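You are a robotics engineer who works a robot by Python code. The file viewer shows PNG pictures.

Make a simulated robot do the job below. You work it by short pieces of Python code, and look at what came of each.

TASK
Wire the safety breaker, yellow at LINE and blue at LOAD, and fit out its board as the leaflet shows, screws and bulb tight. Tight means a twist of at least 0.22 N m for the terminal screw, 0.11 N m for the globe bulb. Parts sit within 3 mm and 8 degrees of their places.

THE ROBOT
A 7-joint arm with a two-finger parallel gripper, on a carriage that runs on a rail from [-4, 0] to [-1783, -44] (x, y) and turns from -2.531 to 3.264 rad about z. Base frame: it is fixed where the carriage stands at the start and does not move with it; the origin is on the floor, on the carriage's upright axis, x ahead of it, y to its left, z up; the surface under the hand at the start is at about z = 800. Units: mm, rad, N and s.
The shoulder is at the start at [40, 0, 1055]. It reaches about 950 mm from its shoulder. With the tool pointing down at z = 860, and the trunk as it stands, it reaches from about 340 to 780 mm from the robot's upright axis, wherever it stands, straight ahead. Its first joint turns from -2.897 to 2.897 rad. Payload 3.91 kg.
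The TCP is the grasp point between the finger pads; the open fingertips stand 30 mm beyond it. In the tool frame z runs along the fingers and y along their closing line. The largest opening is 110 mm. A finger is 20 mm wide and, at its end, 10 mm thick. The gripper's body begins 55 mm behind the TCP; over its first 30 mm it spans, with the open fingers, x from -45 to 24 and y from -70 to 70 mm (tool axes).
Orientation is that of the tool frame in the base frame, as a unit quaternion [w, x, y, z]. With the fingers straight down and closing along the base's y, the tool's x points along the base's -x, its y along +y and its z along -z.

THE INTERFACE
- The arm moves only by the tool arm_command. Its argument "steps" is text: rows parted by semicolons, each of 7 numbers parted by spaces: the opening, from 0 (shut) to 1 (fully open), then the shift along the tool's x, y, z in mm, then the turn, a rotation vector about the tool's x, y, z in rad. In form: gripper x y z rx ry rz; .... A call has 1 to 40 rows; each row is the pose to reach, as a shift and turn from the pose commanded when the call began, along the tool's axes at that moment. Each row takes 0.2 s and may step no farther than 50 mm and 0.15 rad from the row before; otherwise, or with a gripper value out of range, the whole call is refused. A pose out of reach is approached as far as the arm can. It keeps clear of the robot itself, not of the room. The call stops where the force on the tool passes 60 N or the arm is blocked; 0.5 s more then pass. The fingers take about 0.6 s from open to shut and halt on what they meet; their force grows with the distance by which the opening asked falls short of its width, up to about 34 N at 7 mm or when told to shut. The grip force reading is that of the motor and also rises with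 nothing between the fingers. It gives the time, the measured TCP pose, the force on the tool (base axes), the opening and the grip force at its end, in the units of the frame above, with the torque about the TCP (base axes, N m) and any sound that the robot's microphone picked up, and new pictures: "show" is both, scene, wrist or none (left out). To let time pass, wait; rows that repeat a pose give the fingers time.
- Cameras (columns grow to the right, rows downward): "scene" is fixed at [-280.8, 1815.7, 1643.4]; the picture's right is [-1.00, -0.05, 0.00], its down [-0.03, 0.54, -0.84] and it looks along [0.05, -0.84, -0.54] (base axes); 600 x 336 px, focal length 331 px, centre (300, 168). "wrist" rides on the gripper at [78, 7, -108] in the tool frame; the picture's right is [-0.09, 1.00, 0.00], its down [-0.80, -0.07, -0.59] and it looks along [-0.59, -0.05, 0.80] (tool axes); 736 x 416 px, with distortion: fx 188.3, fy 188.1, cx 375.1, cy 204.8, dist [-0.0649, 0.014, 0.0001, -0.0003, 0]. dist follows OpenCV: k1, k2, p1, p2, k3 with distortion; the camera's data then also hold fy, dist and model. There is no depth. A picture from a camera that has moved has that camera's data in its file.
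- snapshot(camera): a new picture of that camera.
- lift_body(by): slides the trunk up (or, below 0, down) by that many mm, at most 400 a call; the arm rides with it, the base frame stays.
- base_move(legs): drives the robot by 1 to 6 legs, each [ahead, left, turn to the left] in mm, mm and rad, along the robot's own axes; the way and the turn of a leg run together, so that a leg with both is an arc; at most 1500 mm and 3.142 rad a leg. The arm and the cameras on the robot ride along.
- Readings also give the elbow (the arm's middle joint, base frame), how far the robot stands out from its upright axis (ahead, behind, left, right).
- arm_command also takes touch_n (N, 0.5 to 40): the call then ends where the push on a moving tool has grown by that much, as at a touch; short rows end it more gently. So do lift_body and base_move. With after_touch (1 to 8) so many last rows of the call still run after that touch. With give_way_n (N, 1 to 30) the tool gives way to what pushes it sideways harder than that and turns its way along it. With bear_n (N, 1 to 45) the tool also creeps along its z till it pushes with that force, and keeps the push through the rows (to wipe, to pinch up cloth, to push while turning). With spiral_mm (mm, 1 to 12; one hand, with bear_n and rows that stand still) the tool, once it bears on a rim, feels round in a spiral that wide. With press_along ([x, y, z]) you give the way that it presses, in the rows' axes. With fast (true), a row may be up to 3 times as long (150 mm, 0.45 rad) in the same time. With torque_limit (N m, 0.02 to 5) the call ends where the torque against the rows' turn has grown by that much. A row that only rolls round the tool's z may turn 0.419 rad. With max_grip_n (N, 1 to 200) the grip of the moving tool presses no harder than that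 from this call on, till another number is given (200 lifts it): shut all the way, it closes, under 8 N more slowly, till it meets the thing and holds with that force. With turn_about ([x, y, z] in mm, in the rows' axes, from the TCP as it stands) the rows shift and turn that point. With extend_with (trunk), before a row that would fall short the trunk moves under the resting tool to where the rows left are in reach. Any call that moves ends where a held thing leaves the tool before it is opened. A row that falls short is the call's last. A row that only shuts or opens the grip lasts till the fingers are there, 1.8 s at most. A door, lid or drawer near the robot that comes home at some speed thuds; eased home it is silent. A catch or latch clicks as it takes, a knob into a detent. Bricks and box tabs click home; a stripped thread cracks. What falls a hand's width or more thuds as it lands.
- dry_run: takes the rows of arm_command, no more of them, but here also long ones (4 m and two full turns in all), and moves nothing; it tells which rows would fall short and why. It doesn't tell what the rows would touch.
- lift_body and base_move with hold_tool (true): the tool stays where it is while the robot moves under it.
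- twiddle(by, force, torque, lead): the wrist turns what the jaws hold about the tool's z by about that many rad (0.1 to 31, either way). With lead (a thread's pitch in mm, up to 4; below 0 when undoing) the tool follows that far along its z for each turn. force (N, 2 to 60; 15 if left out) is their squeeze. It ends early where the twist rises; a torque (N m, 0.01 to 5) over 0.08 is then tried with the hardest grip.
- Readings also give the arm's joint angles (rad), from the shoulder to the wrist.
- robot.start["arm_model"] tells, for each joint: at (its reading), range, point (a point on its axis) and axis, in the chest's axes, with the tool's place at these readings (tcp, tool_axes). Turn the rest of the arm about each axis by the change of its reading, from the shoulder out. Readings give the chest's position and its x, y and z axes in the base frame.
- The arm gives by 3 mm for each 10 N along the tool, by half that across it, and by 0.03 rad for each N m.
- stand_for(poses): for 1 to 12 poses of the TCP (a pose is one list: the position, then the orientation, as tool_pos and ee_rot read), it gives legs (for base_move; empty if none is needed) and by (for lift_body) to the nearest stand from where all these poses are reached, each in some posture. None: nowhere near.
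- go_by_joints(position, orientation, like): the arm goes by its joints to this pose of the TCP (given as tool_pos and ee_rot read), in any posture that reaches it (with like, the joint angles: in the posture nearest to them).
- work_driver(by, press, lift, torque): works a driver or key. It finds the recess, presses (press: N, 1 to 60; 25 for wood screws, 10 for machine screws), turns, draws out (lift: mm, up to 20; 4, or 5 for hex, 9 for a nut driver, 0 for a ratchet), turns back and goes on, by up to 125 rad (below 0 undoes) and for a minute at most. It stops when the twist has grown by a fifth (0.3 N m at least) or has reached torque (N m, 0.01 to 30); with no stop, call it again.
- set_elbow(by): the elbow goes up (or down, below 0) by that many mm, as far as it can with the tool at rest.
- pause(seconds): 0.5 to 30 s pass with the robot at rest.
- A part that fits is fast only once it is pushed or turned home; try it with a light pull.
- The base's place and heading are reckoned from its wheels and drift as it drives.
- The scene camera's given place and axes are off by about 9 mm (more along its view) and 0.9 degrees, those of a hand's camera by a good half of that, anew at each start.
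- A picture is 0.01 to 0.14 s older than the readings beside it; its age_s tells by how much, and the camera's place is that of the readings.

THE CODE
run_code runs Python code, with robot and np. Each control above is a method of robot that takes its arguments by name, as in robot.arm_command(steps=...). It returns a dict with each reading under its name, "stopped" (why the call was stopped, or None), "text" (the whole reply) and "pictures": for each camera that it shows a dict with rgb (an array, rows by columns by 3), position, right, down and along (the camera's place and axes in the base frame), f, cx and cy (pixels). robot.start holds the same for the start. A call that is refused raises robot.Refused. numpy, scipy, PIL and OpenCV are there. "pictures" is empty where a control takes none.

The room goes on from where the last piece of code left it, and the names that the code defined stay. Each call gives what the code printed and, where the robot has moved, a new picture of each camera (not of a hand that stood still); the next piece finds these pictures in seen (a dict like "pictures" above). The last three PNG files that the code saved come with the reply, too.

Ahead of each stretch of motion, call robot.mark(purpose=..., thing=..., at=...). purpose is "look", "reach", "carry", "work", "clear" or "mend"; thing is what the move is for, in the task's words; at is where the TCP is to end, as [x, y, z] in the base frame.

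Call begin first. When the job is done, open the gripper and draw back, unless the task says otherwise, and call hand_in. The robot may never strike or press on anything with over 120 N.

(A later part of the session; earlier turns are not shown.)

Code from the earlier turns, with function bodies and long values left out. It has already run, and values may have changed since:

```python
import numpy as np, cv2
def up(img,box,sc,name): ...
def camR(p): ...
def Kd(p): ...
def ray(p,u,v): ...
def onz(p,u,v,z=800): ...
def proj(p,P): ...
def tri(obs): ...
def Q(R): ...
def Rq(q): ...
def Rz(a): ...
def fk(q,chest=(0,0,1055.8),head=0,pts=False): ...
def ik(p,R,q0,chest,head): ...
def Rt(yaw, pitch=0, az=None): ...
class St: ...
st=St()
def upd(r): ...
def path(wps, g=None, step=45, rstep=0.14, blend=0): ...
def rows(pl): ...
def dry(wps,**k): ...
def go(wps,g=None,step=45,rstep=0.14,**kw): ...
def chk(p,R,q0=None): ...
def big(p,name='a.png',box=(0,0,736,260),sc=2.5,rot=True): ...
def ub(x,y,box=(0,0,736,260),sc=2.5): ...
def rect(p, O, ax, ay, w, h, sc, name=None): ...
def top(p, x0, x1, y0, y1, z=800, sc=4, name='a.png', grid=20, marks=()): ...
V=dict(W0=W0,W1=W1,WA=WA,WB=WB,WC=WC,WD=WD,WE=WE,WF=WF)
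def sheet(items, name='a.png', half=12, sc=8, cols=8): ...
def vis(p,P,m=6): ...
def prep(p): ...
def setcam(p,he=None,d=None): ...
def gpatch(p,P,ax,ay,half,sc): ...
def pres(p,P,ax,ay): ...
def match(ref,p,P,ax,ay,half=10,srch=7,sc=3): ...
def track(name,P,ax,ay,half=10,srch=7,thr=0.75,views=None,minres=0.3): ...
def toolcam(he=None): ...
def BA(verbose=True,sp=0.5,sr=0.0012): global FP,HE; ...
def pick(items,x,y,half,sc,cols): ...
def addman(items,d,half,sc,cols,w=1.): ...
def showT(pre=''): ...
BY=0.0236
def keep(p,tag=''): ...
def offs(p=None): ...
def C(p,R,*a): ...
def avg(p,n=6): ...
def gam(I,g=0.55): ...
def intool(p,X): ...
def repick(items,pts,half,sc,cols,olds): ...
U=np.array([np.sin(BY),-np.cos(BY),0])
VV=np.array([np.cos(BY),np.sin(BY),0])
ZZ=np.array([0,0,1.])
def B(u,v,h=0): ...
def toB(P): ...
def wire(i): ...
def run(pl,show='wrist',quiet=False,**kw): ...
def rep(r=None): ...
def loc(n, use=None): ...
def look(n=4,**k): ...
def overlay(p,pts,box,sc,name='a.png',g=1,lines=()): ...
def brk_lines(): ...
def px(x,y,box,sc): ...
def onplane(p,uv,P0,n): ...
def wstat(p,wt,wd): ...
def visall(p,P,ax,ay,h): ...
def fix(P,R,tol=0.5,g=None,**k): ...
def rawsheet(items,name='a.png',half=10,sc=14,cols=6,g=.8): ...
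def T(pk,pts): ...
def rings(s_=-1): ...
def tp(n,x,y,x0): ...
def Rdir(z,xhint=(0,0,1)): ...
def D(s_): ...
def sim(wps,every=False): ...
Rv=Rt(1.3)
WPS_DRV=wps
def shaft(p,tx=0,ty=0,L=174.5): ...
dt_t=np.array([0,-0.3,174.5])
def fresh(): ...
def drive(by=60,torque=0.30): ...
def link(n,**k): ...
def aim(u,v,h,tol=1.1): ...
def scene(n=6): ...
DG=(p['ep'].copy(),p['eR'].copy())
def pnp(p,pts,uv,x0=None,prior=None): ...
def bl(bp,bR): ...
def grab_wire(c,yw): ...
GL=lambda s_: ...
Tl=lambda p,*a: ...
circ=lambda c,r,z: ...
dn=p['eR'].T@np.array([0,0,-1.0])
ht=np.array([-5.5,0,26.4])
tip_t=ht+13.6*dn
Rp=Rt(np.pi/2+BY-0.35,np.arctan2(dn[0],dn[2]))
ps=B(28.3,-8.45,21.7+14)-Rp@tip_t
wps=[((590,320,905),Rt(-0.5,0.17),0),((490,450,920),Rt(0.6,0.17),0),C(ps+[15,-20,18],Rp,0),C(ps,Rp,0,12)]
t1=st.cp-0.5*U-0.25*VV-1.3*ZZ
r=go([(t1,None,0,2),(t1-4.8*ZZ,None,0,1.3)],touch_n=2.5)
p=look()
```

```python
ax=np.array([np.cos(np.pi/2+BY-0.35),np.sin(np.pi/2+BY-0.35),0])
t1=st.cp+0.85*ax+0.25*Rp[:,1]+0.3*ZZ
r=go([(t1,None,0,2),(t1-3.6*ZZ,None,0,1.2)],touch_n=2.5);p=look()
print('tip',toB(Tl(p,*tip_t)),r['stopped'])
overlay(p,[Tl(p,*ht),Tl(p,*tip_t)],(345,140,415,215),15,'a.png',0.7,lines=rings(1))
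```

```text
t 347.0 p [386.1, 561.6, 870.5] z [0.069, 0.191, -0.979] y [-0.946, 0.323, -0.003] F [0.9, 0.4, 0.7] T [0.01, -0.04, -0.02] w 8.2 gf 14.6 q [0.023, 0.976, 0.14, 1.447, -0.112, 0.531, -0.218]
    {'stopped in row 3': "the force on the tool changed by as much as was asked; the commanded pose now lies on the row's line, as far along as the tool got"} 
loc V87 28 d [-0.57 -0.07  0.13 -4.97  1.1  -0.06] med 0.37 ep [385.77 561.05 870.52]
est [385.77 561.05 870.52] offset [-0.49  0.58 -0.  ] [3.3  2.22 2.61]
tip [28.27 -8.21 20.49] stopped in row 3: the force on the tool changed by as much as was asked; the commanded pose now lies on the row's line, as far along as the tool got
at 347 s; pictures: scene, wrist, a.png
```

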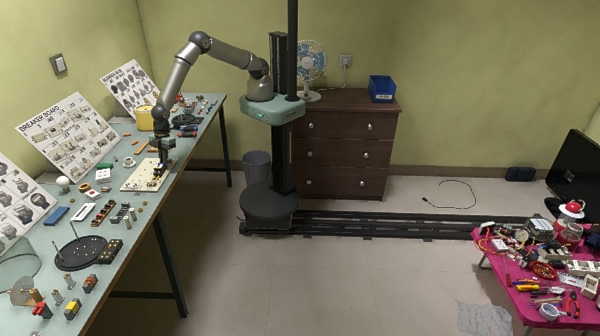

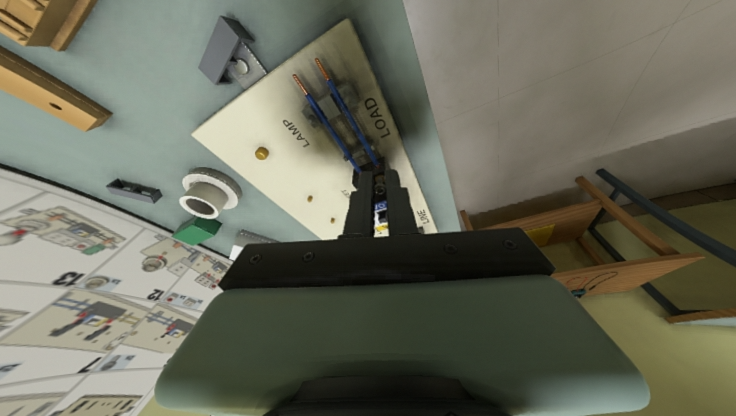

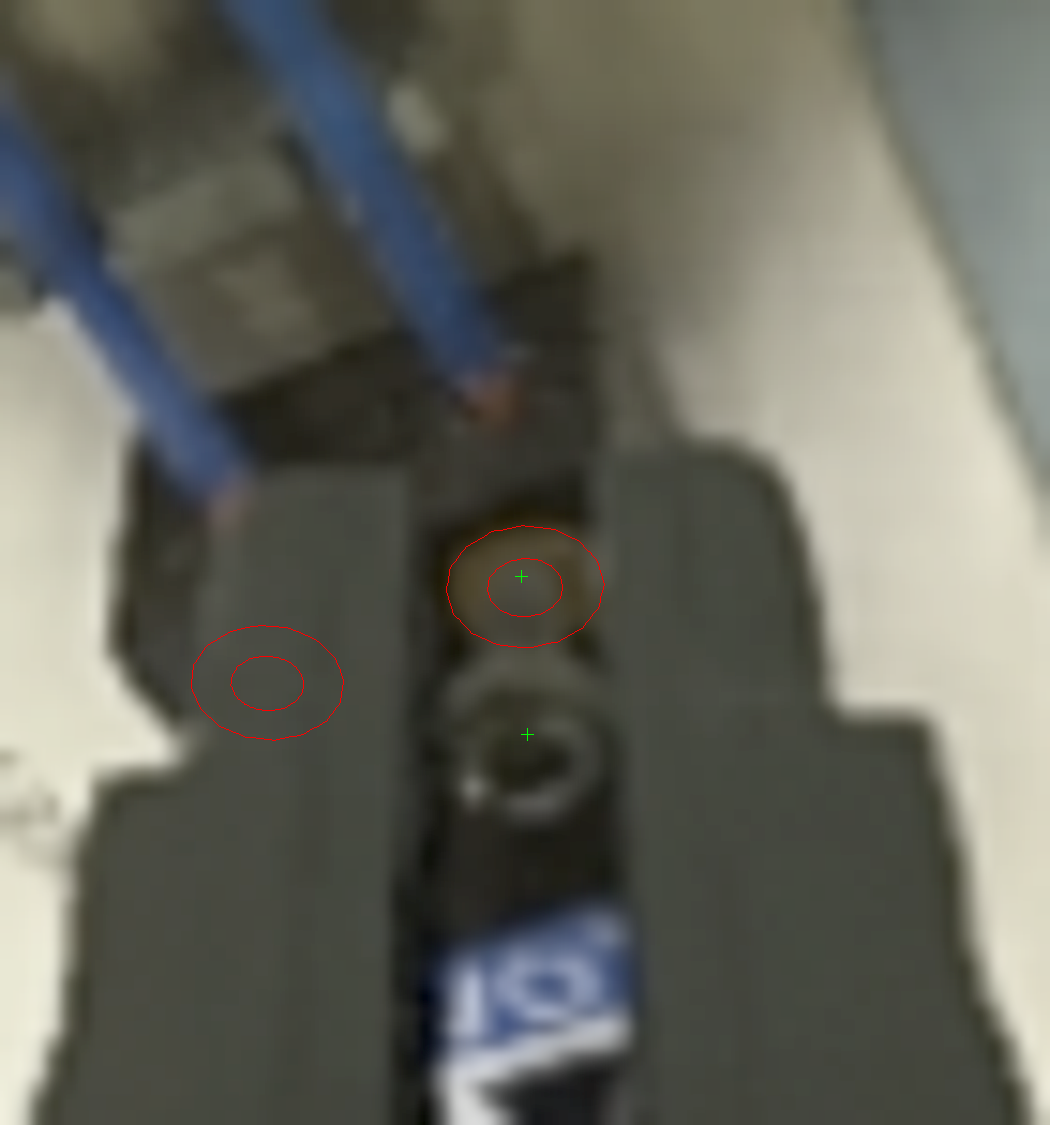

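```python
s=robot.snapshot(camera='wrist');print([k for k in s.keys()])
print([k for k in st.r.keys()])
```

```text
['stopped', 'text', 'taken', 'pictures']
['stopped', 'text', 'clock', 'tool_pos', 'ee_rot', 'wrist_force', 'torque', 'gripper_width', 'finger_force', 'joint angles', 'elbow', "joints allow a turn about the tool's z of", 'trunk travel left (down, up)', 'robot x, y, heading', 'stands out', 'chest position', 'chest axes', 'stopped in row 3', 'pictures']
at 347 s; pictures: none, as the robot has not moved
```

```python
r=go([(st.cp-1.5*ZZ,None,0,0.8)]);
Fs=[];Ts=[]
for i in range(4):
    r=robot.pause(seconds=0.5);Fs.append(r['wrist_force']);Ts.append(r['torque'])
F=np.mean(Fs,0);Tq=np.mean(Ts,0);print(Fs,Ts);print('tool F',Rp.T@F,'tool T',Rp.T@Tq*1000)
for nm,X in(('tip',tip_t),('nb',np.array([-7,-13,30.]))): print(nm,np.cross(X,Rp.T@F))
p=fresh();print('tip',toB(Tl(p,*tip_t)))
overlay(p,[Tl(p,*ht),Tl(p,*tip_t)],(345,140,415,215),15,'a.png',0.6,lines=rings(1))
```

```text
t 347.5 p [386.1, 561.8, 870.0] z [0.069, 0.191, -0.979] y [-0.946, 0.323, -0.003] F [-0.4, -2.3, 3.6] T [-0.06, -0.05, -0.03] w 8.2 gf 15.2 q [0.021, 0.977, 0.138, 1.445, -0.112, 0.531, -0.215]
[[0.0, -2.8, 4.0], [-1.0, -3.3, 4.0], [-0.1, -2.5, 4.3], [-1.1, -2.9, 3.8]] [[-0.06, -0.06, -0.04], [-0.01, -0.05, -0.05], [-0.03, -0.01, -0.01], [-0.06, -0.04, -0.06]]
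tool F [ 2.03 -0.4  -4.53] tool T [57.72 25.06 28.99]
tip [15.92 68.17  1.11]
nb [70.86 29.26 29.21]
loc V88 30 d [-0.23  0.58 -0.23 -4.14  0.64 -0.37] med 0.36 ep [385.71 561.18 870.06]
est [385.71 561.18 870.06] offset [-0.43  0.44 -1.05] [3.62 2.96 3.78]
tip [28.15 -8.23 20.03]
at 350 s; pictures: scene, wrist, a.png
```

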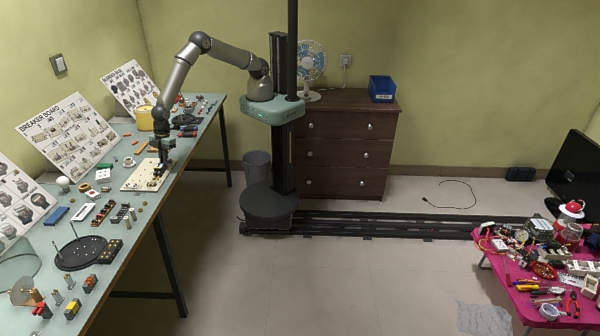

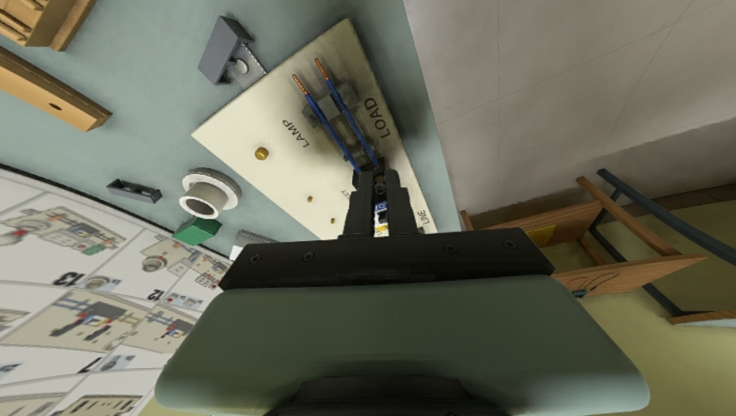

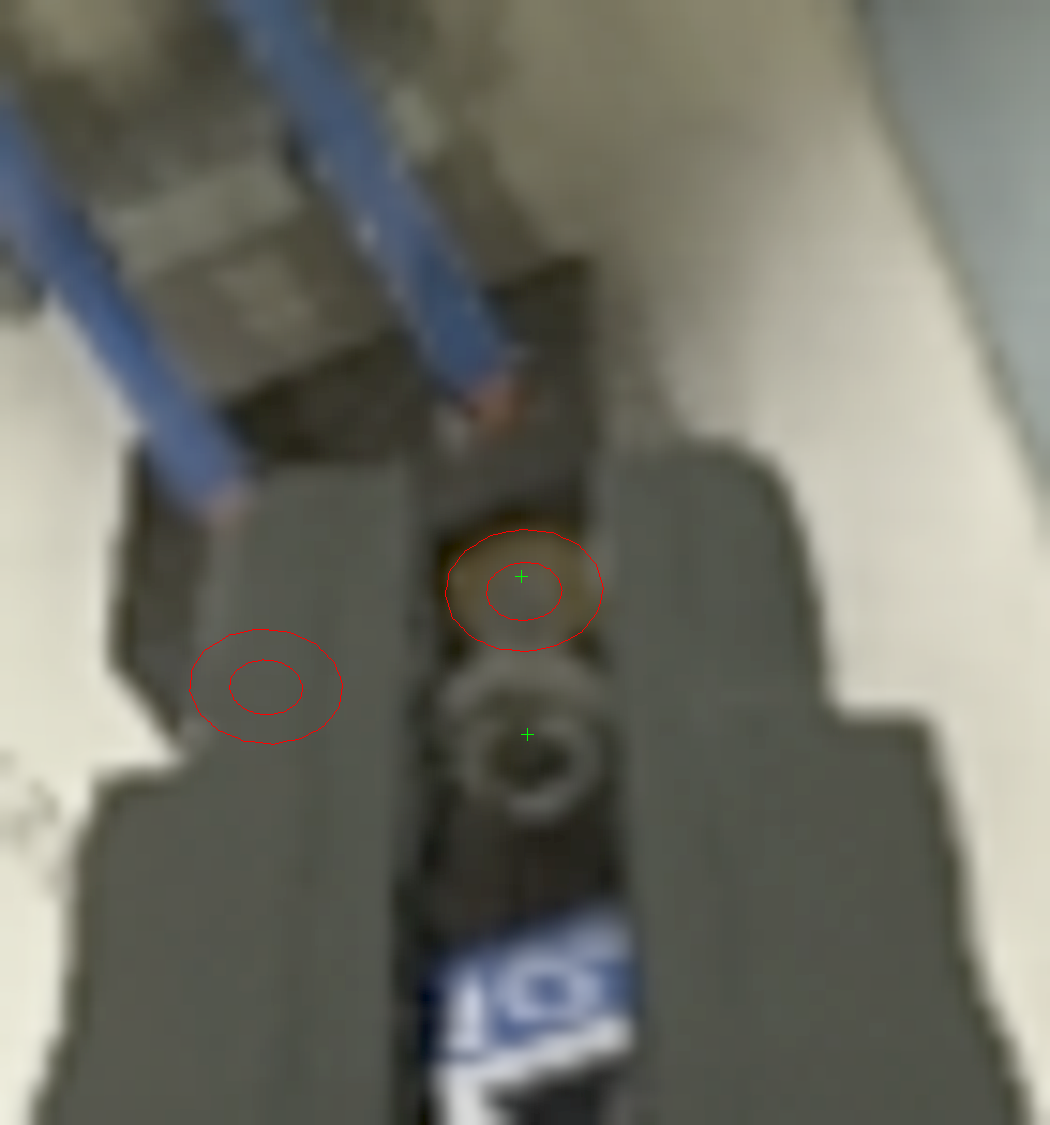

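```python
p0=st.cp+1.0*ZZ-0.35*ax
go([(p0,None,0),(p0,None,0.118),(p0,None,0.118)],max_grip_n=200);p=look()
overlay(p,[Tl(p,*ht),Tl(p,*tip_t)],(345,140,415,215),15,'a.png',0.6,lines=rings(1))
```

```text
t 350.4 p [385.3, 561.1, 869.7] z [0.07, 0.189, -0.979] y [-0.946, 0.323, -0.005] F [-3.9, -2.8, 2.7] T [-0.02, 0.03, 0.04] w 12.9 gf 0.0 q [0.019, 0.976, 0.138, 1.449, -0.112, 0.531, -0.215]
    {'mean force': [-3.51, -2.19, 3.3]} 
loc V89 28 d [-0.6  -0.08  0.32 -5.54  0.66  1.36] med 0.38 ep [384.18 561.06 870.02]
est [384.18 561.06 870.02] offset [ 0.99  0.24 -0.  ] [6.05 2.85 2.91]
at 350 s; pictures: scene, wrist, a.png
```

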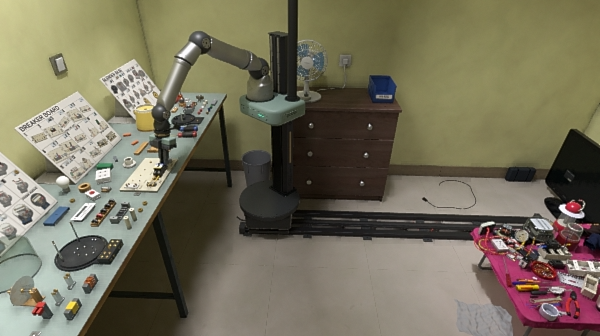

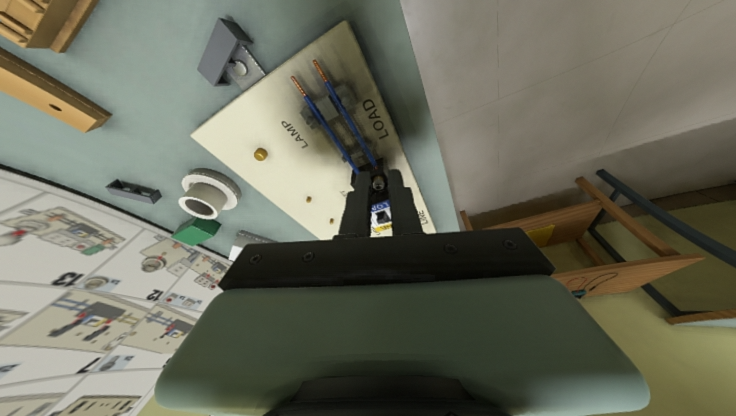

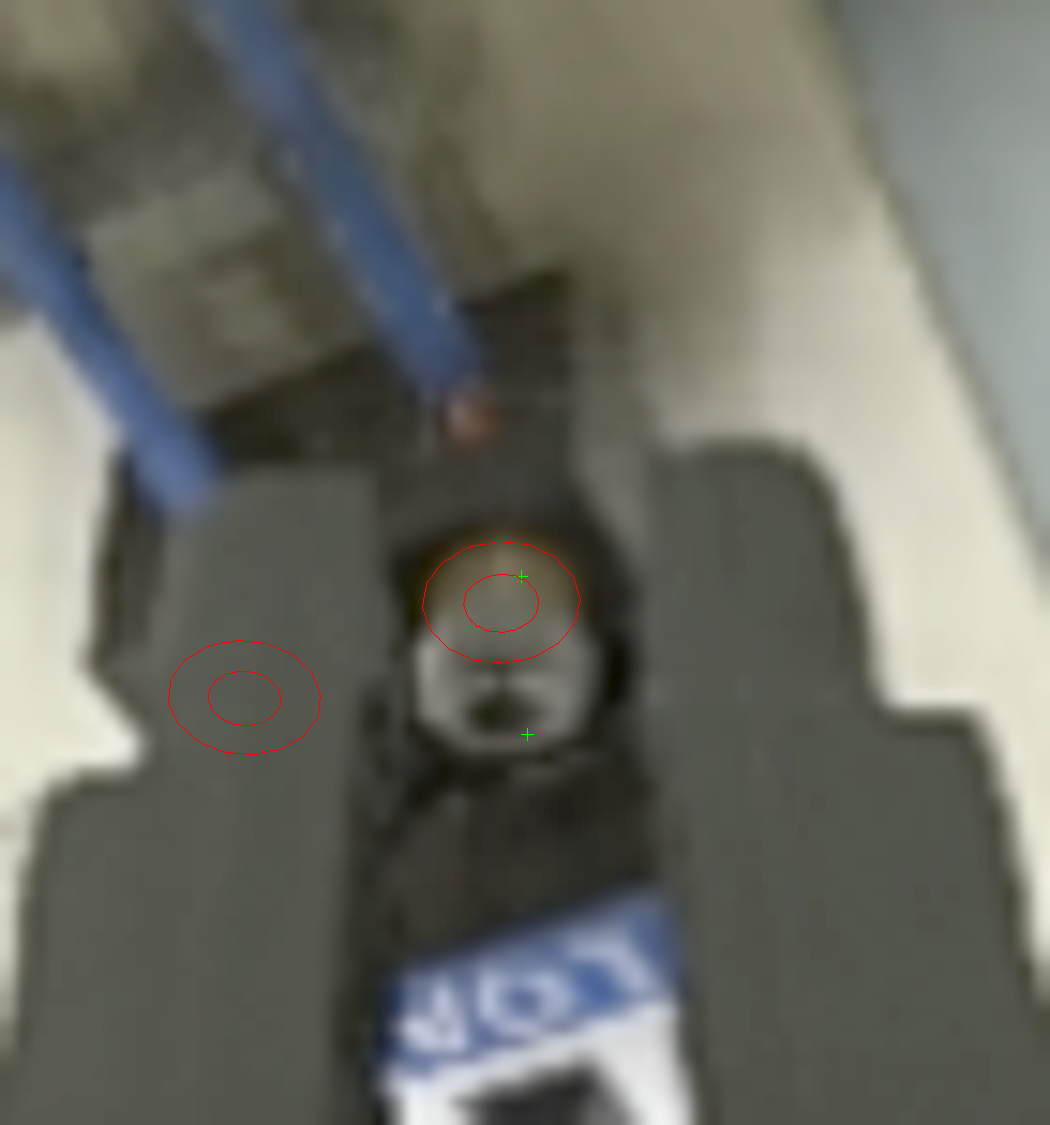

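```python
robot.mark(purpose='clear',thing='terminal screw',at=(st.cp+[0,-8,40]).tolist())
p0=st.cp.copy()
go([(p0+[-0.9,-0.6,3],None,0.118,3),(p0+[-1,-2,14],None,0.118,10),(p0+[4,-10,45],None,0.3)]);p=look()
overlay(p,[B(28.3,8.55,30),B(28.3,-8.45,30)],(325,100,435,205),10,'a.png',0.7,lines=rings(1))
print(DG, dt_t)
DGp,DGR=DG[0],DG[1]
tipw=DGp+DGR@dt_t;print(tipw)
overlay(V['V83'],[tipw,DGp],(0,0,330,220),4,'b.png',0.8,lines=[[DGp,tipw]])
print([(w[0],) for w in WPS_DRV])
```

```text
t 352.0 p [388.0, 550.7, 913.3] z [0.07, 0.189, -0.979] y [-0.945, 0.326, -0.005] F [0.2, 0.3, 0.1] T [-0.04, 0.0, 0.01] w 33.1 gf 0.1 q [0.042, 0.881, 0.15, 1.491, -0.105, 0.581, -0.229]
loc V90 36 d [-0.35  0.72  0.76 -3.55  1.05  1.21] med 0.3 ep [387.58 551.32 914.7 ]
est [387.58 551.32 914.7 ] offset [ 1.59 -0.03  0.31] [3.51 3.31 3.6 ]
(array([380.77, 216.51, 814.41]), array([[ 0.05,  0.12,  0.99],
       [ 0.  , -0.99,  0.12],
       [ 1.  , -0.  , -0.05]])) [  0.   -0.3 174.5]
[553.76 237.73 805.69]
[(array([384.33, 216.6 , 857.5 ]),), ((420, 275, 925),), ((430, 400, 1000),), ((425, 500, 1050),), (array([ 387.73,  622.59, 1059.15]),), (array([ 384.73,  627.59, 1031.15]),)]
at 352 s; pictures: scene, wrist, a.png, b.png
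```

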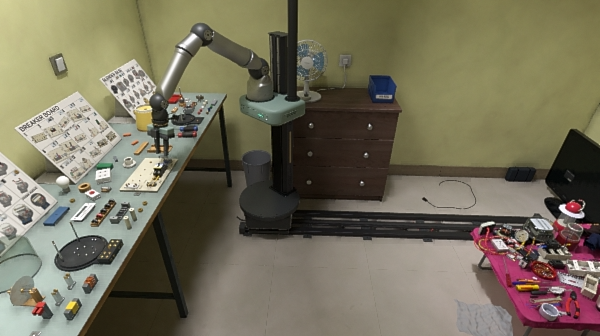

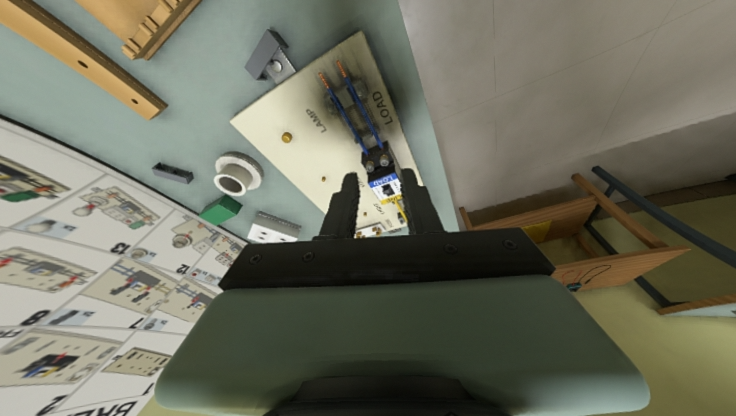

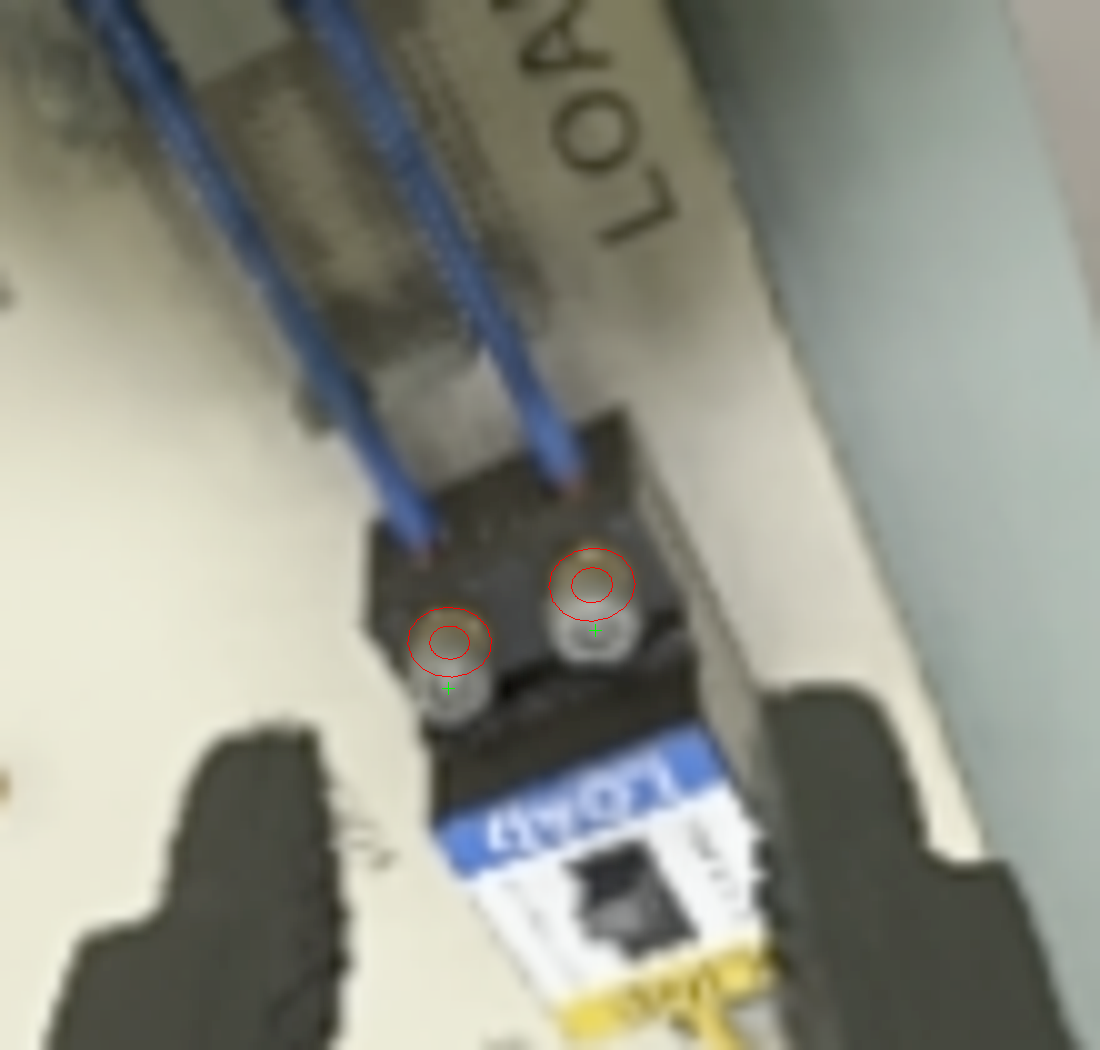

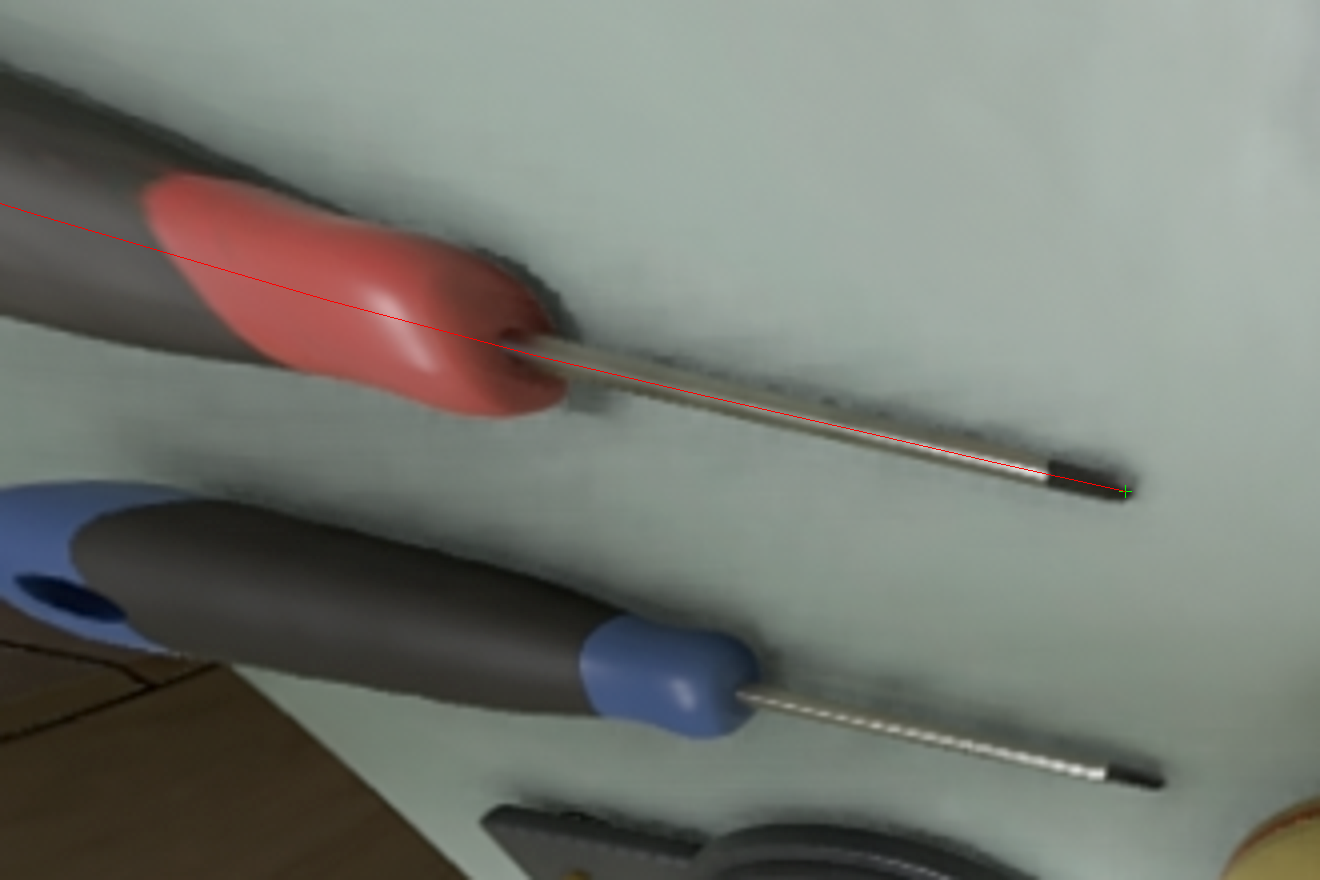

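```python
robot.mark(purpose='reach',thing='screwdriver',at=DGp.tolist())
wps=[((430,470,975),Rt(2.0,.15,az=.3),0.38),((450,320,950),Rt(2.9,.6,az=.15),0.38),((425,230,890),Rt(np.pi+.12,1.15,az=.12),0.38),(DGp+[0,0,40],DGR,0.38,30)]
sim(wps);print(len(path(wps)))
go(wps);p=look()
print(intool(p,DGp),intool(p,tipw))
overlay(p,[tipw,DGp],(250,40,500,260),4,'a.png',0.8,lines=[[DGp-DGR[:,2]*20,tipw]])
```

```text
[430. 470. 975.] [ 0.21  0.74  0.25  1.59 -0.37  0.74 -0.88] 0.0
[450. 320. 950.] [-0.52  0.75 -0.83  2.17 -1.02 -0.17 -0.98] 0.0
[425. 230. 890.] [-1.03  1.78 -1.09  2.46  0.03 -0.77 -1.31] 0.0
[380.77 216.51 854.41] [-1.39  2.06 -0.77  2.38  0.99 -0.48 -1.69] 0.0
worst 0.0 rows 22
22
t 357.1 p [381.5, 216.9, 852.9] z [0.992, 0.117, -0.046] y [0.117, -0.993, -0.007] F [-0.7, 0.1, 1.6] T [0.01, 0.0, -0.02] w 42.4 gf 0.0 q [-0.094, 1.342, -0.117, 2.36, -2.286, 1.819, 0.499]
loc V91 3 d [ 0.13 -0.74 -0.41  0.13  1.1  -2.02] med 0.77 ep [380.8  216.55 852.7 ]
est [380.8  216.55 852.7 ] offset [-0.03 -0.04  1.71] [-4.33  1.51  3.79]
[-38.25   0.3    1.8 ] [-38.6   -0.62 176.3 ]
at 357 s; pictures: scene, wrist, a.png
```

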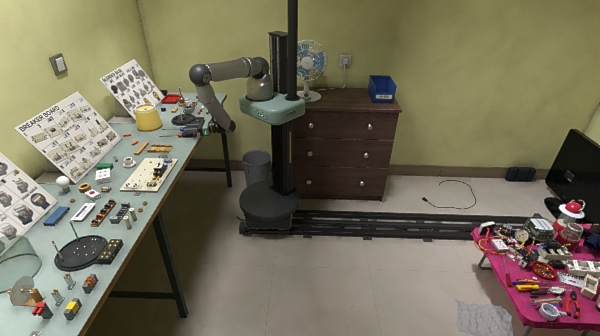

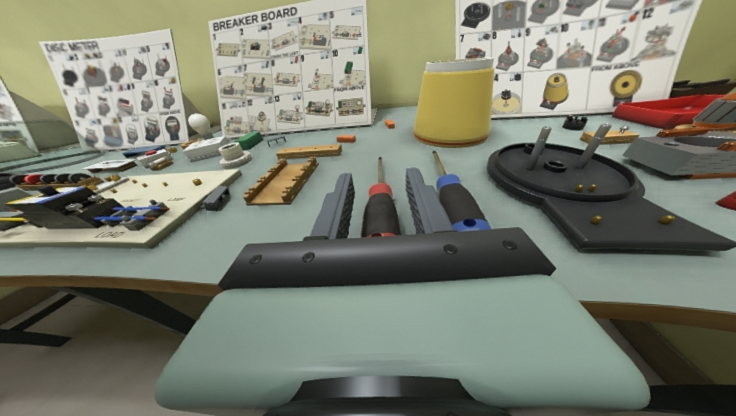

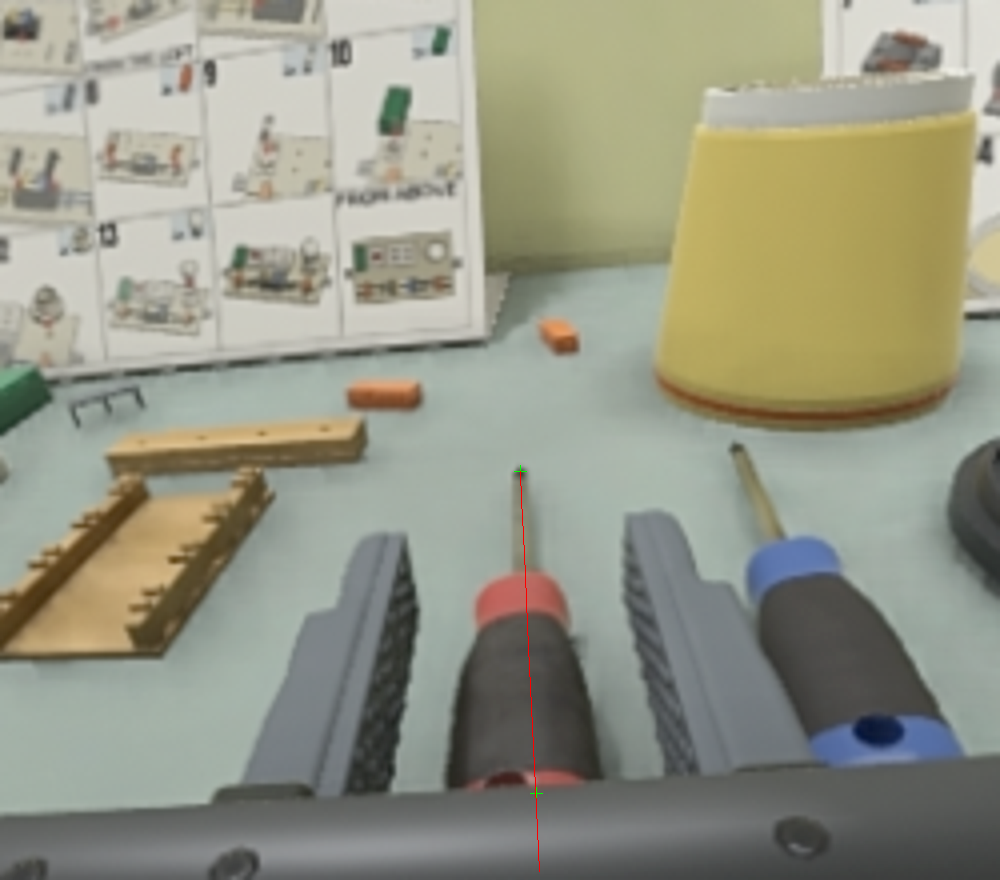

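```python
pg=DGp-DGR[:,1]*0.5
go([C(pg+[0,0,10],DGR,0.38,20),C(pg,DGR,0.38,6)],touch_n=6,quiet=True);p=look()
print(intool(p,DGp),intool(p,tipw))
go([(st.cp,None,0.0)],max_grip_n=200);p=look()
overlay(p,[Tl(p,*dt_t)],(330,90,430,240),7,'a.png',0.8,lines=[[Tl(p,0,0,0),Tl(p,*dt_t)]])
```

```text
loc V92 8 d [ 0.09 -0.46 -0.42  0.3   1.24 -1.24] med 0.55 ep [380.66 217.91 815.45]
est [380.66 217.91 815.45] offset [ 0.02 -0.94  0.67] [-0.12  3.73  8.1 ]
[-1.04  1.4  -0.  ] [ -1.33   0.31 174.49]
t 359.6 p [380.8, 218.0, 815.8] z [0.992, 0.117, -0.047] y [0.117, -0.993, 0.001] F [-0.6, 0.3, 0.1] T [-0.01, -0.04, -0.01] w 32.9 gf 34.3 q [-0.208, 1.461, -0.18, 2.262, -2.206, 1.726, 0.569]
    {'mean force': [0.18, -0.25, 0.05]} 
loc V93 8 d [ 0.11 -0.55 -0.51  0.25  1.49 -1.51] med 0.53 ep [380.61 217.83 815.35]
est [380.61 217.83 815.35] offset [ 0.07 -0.86  0.78] [-0.74  3.19  7.71]
at 360 s; pictures: scene, wrist, a.png
```

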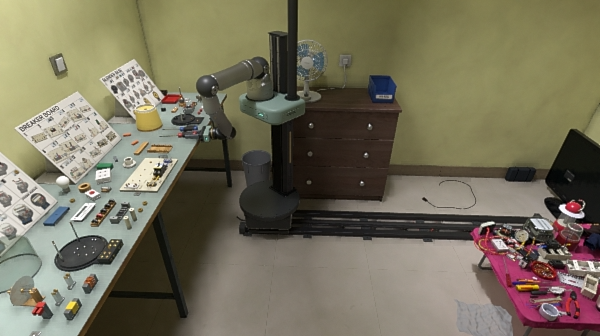

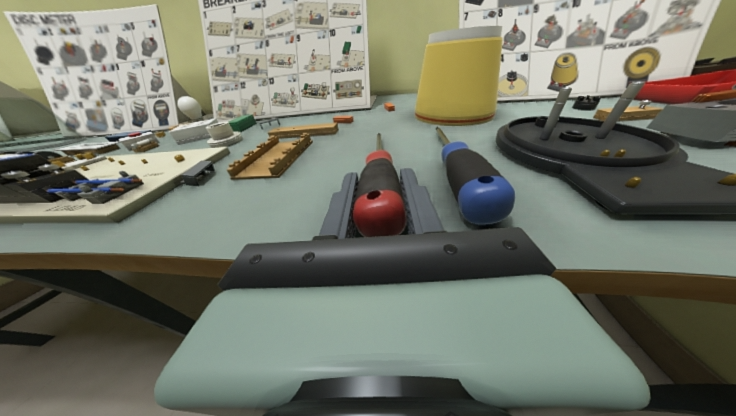

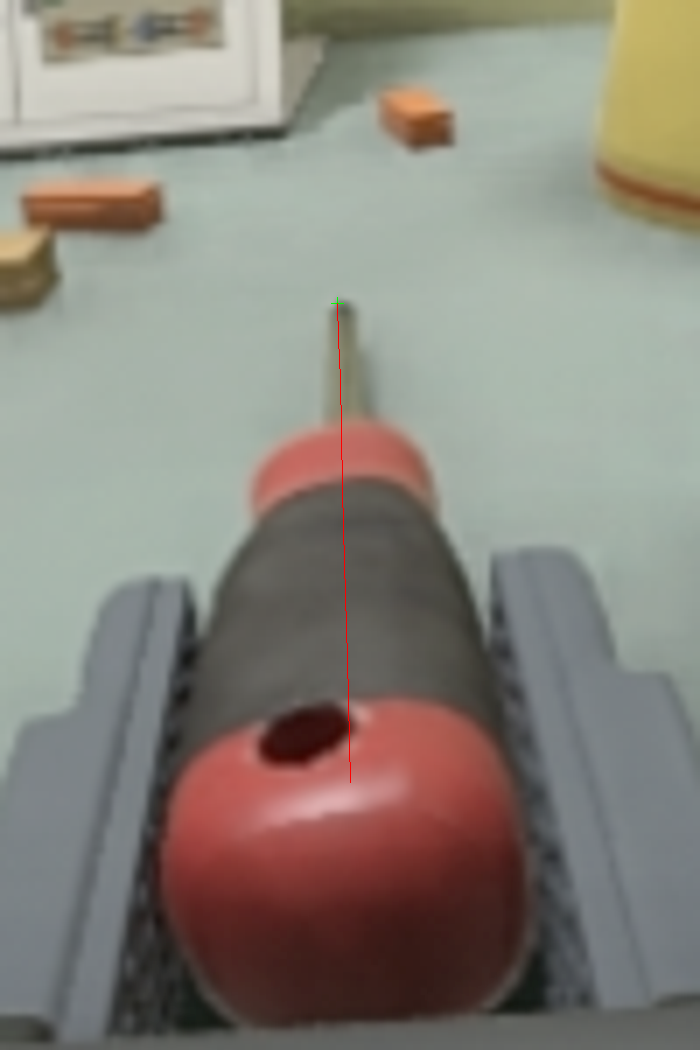

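```python
DG2=(st.cp.copy(),st.cR.copy(),p['ep'].copy(),p['eR'].copy())
dt_t=np.array([-0.6,0.4,174.5])
pv=B(28.3,-8.45,37)-Rv@dt_t;print(pv,Rv[:,2])
robot.mark(purpose='carry',thing='screwdriver',at=pv.tolist())
wps=[(st.cp+[3,0,42],None,0.0,30)]+[tuple(w) for w in WPS_DRV[1:4]]+[(pv+[3,-8,26],Rv,0.0),(pv+[-0.5,-0.5,3],Rv,0.0,15)]
for w in wps: print(w[0],w[2:] )
sim(wps);print(len(path(wps)))
```

```text
[ 389.3   570.32 1023.15] [ 0.  0. -1.]
[383.68 216.97 858.12] (0.0, 30)
(420, 275, 925) ()
(430, 400, 1000) ()
(425, 500, 1050) ()
[ 392.3   562.32 1049.15] (0.0,)
[ 388.8   569.82 1026.15] (0.0, 15)
[383.68 216.97 858.12] [-0.22  1.34 -0.21  2.37 -2.24  1.71  0.57] 0.0
[420. 275. 925.] [-0.21  0.96 -0.21  2.37 -2.29  1.34  0.31] 0.0
[ 430.  400. 1000.] [-0.13  0.63 -0.01  2.03 -1.63  0.82 -0.16] 0.0
[ 425.  500. 1050.] [ 0.07  0.7   0.29  1.49 -0.76  1.   -0.44] 0.0
[ 392.3   562.32 1049.15] [ 0.14  0.85  0.4   1.18 -0.32  1.17 -0.15] 0.0
[ 388.8   569.82 1026.15] [ 0.12  0.89  0.39  1.18 -0.33  1.14 -0.13] 0.0
worst 0.0 rows 24
24
at 360 s; pictures: none, as the robot has not moved
```

```python
go(wps);p=look()
print('tip',toB(Tl(p,*dt_t)),p['eR'][:,2]*1000)
overlay(p,[Tl(p,*dt_t),B(28.3,8.55,30),B(28.3,-8.45,30)],(345,100,415,165),15,'a.png',0.7,lines=rings(1))
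```

```text
t 364.8 p [388.6, 569.4, 1025.6] z [0.004, 0.005, -1.0] y [-0.963, 0.27, -0.002] F [0.9, -0.6, -0.3] T [0.0, 0.03, 0.02] w 32.9 gf 33.9 q [0.082, 0.871, 0.314, 1.189, -0.269, 1.115, -0.166]
loc V94 50 d [-0.52  0.57  0.5  -2.05 -0.29  0.34] med 0.2 ep [ 388.58  569.75 1025.67]
est [ 388.58  569.75 1025.67] offset [0.22 0.07 0.48] [-2.4   4.43  3.34]
tip [28.46 -8.39 39.53] [   4.43    2.4  -999.99]
at 365 s; pictures: scene, wrist, a.png
```

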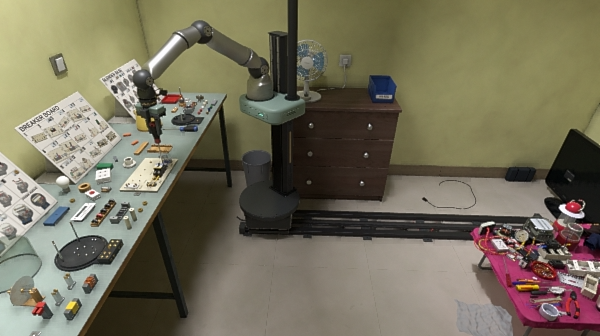

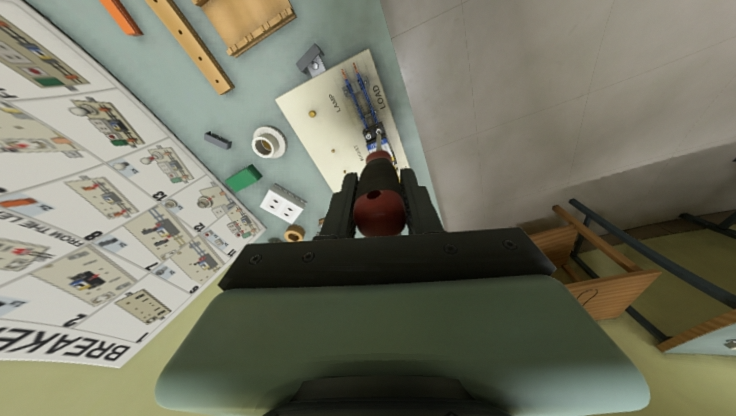

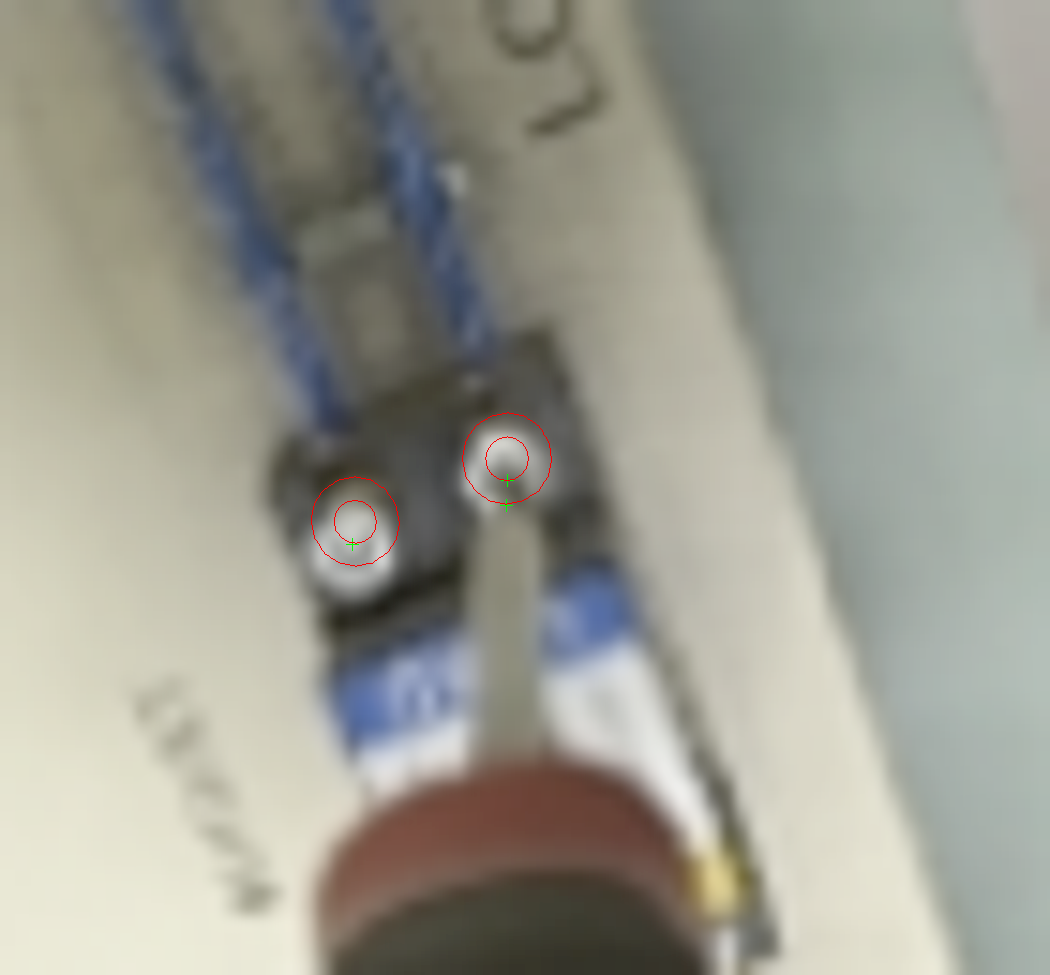

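```python
robot.mark(purpose='work',thing='terminal screw',at=(pv-[0,0,12]).tolist())
go([(st.cp-3.3*ZZ,None,0.0,5)],quiet=True);p=look();print('tip',toB(Tl(p,*dt_t)))
p=drive(torque=0.26);print(st.r['text'])
overlay(p,[Tl(p,*dt_t)],(325,90,435,190),10,'a.png',0.7,lines=rings(1))
```

```text
loc V95 49 d [-0.21  0.73  0.26 -2.08  0.24  0.89] med 0.18 ep [ 388.5   570.85 1022.33]
est [ 388.5   570.85 1022.33] offset [ 0.29 -1.03  0.52] [-2.25  4.08  2.79]
tip [27.38 -8.5  36.19]
t 422.5 p [388.3, 569.2, 1019.3] z [0.001, 0.004, -1.0] y [1.0, -0.01, 0.001] F [1.2, 0.1, -0.8] T [0.04, 0.02, 0.02] w 32.8 gf 34.2 q [-0.351, 0.908, -0.487, 1.194, 0.424, 1.133, 2.318]
    {'turned': 17.244} 
stopped: None
loc V96 36 d [-0.05  0.03 -0.05  0.83 -0.12 -0.07] med 0.13 ep [ 388.    570.08 1019.51]
est [ 388.    570.08 1019.51] offset [ 0.3  -0.88 -0.21] [-1.68 -1.17  1.66]
tip [28.78 -9.09 33.36] [   0.27    5.92 -999.98]
clock: 422.5
tool_pos: [388.3, 569.2, 1019.3]
ee_rot: [-0.001, 0.711, 0.704, 0.002]
wrist_force: [1.2, 0.1, -0.8]
torque: [0.04, 0.02, 0.02]
gripper_width: 32.8
finger_force: 34.2
joint angles: [-0.351, 0.908, -0.487, 1.194, 0.424, 1.133, 2.318]
elbow: [149.5, 327.8, 1346.1]
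trunk travel left (down, up): [-582.0, 8.0]
robot x, y, heading: [2.0, -0.1, 0.889]
stands out: [778.0, 1384.0, 1592.0, 233.0]
chest position: [-0.2, -0.6, 1136.7]
chest axes: [[0.6308, 0.7759, -0.0001], [-0.7759, 0.6308, 0.0], [0.0, 0.0001, 1.0]]
turned: 17.244
at 423 s; pictures: scene, wrist, a.png
```

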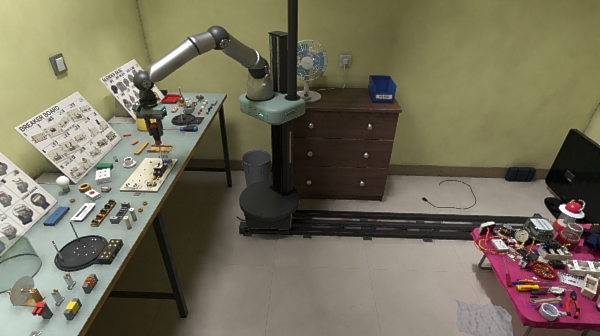

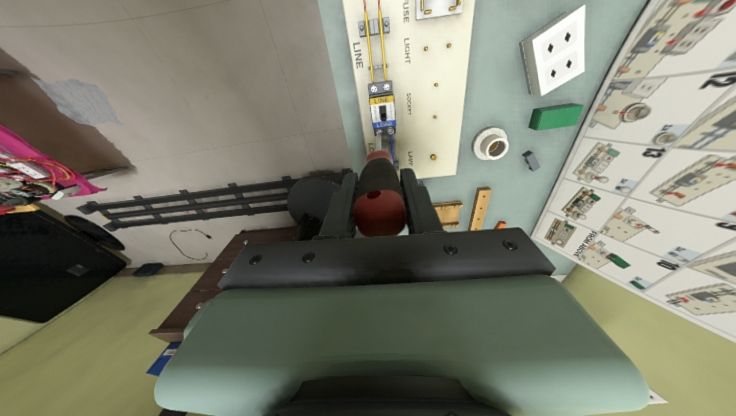

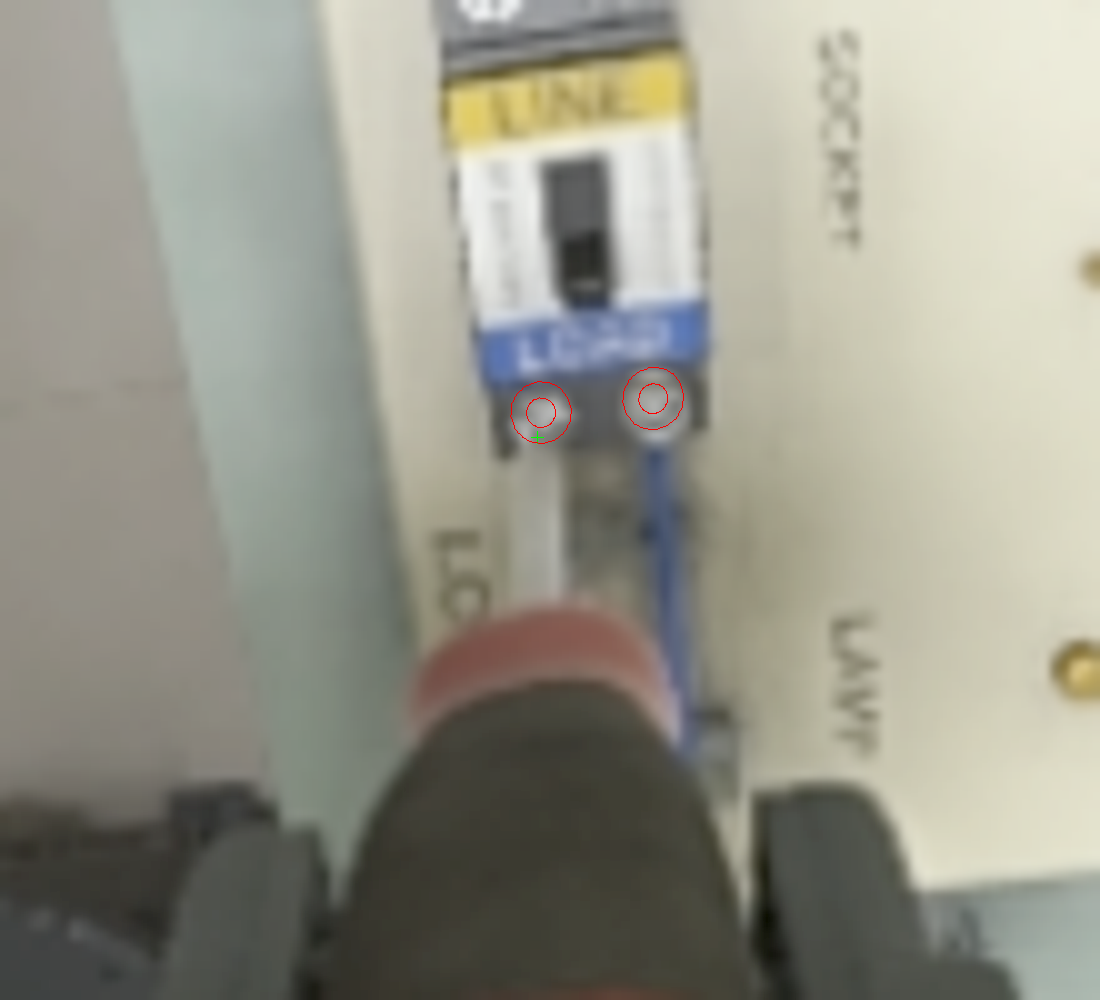

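```python
p=drive(torque=0.26);print(st.r['text'])
overlay(p,[Tl(p,*dt_t)],(325,80,435,190),10,'a.png',0.7,lines=rings(1)+rings(-1))
```

```text
t 446.4 p [389.3, 571.8, 1013.4] z [-0.007, -0.003, -1.0] y [0.424, 0.906, -0.005] F [0.8, 0.1, -0.1] T [0.01, -0.03, -0.01] w 32.8 gf 34.1 q [-0.243, 0.892, -0.283, 1.178, 0.246, 1.11, 1.276]
    {'heard': 'pop', 'turned': 8.36} 
stopped: the twist has grown
loc V97 10 d [ 0.48  0.22 -0.1   0.17 -0.42 -0.67] med 0.18 ep [ 388.98  571.79 1013.5 ]
est [ 388.98  571.79 1013.5 ] offset [ 0.32  0.01 -0.1 ] [0.27 2.21 0.86]
tip [27.91 -8.6  27.35] [  -4.52   -2.87 -999.99]
clock: 446.4
tool_pos: [389.3, 571.8, 1013.4]
ee_rot: [-0.003, 0.217, 0.976, -0.002]
wrist_force: [0.8, 0.1, -0.1]
torque: [0.01, -0.03, -0.01]
gripper_width: 32.8
finger_force: 34.1
joint angles: [-0.243, 0.892, -0.283, 1.178, 0.246, 1.11, 1.276]
elbow: [170.2, 317.4, 1347.6]
trunk travel left (down, up): [-582.0, 8.0]
robot x, y, heading: [2.0, -0.1, 0.889]
stands out: [749.0, 1385.0, 1592.0, 233.0]
chest position: [-0.4, -0.7, 1136.6]
chest axes: [[0.6309, 0.7759, 0.0001], [-0.7759, 0.6309, -0.0001], [-0.0002, 0.0, 1.0]]
heard: pop
turned: 8.36
stopped: the twist has grown
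at 446 s; pictures: scene, wrist, a.png
```

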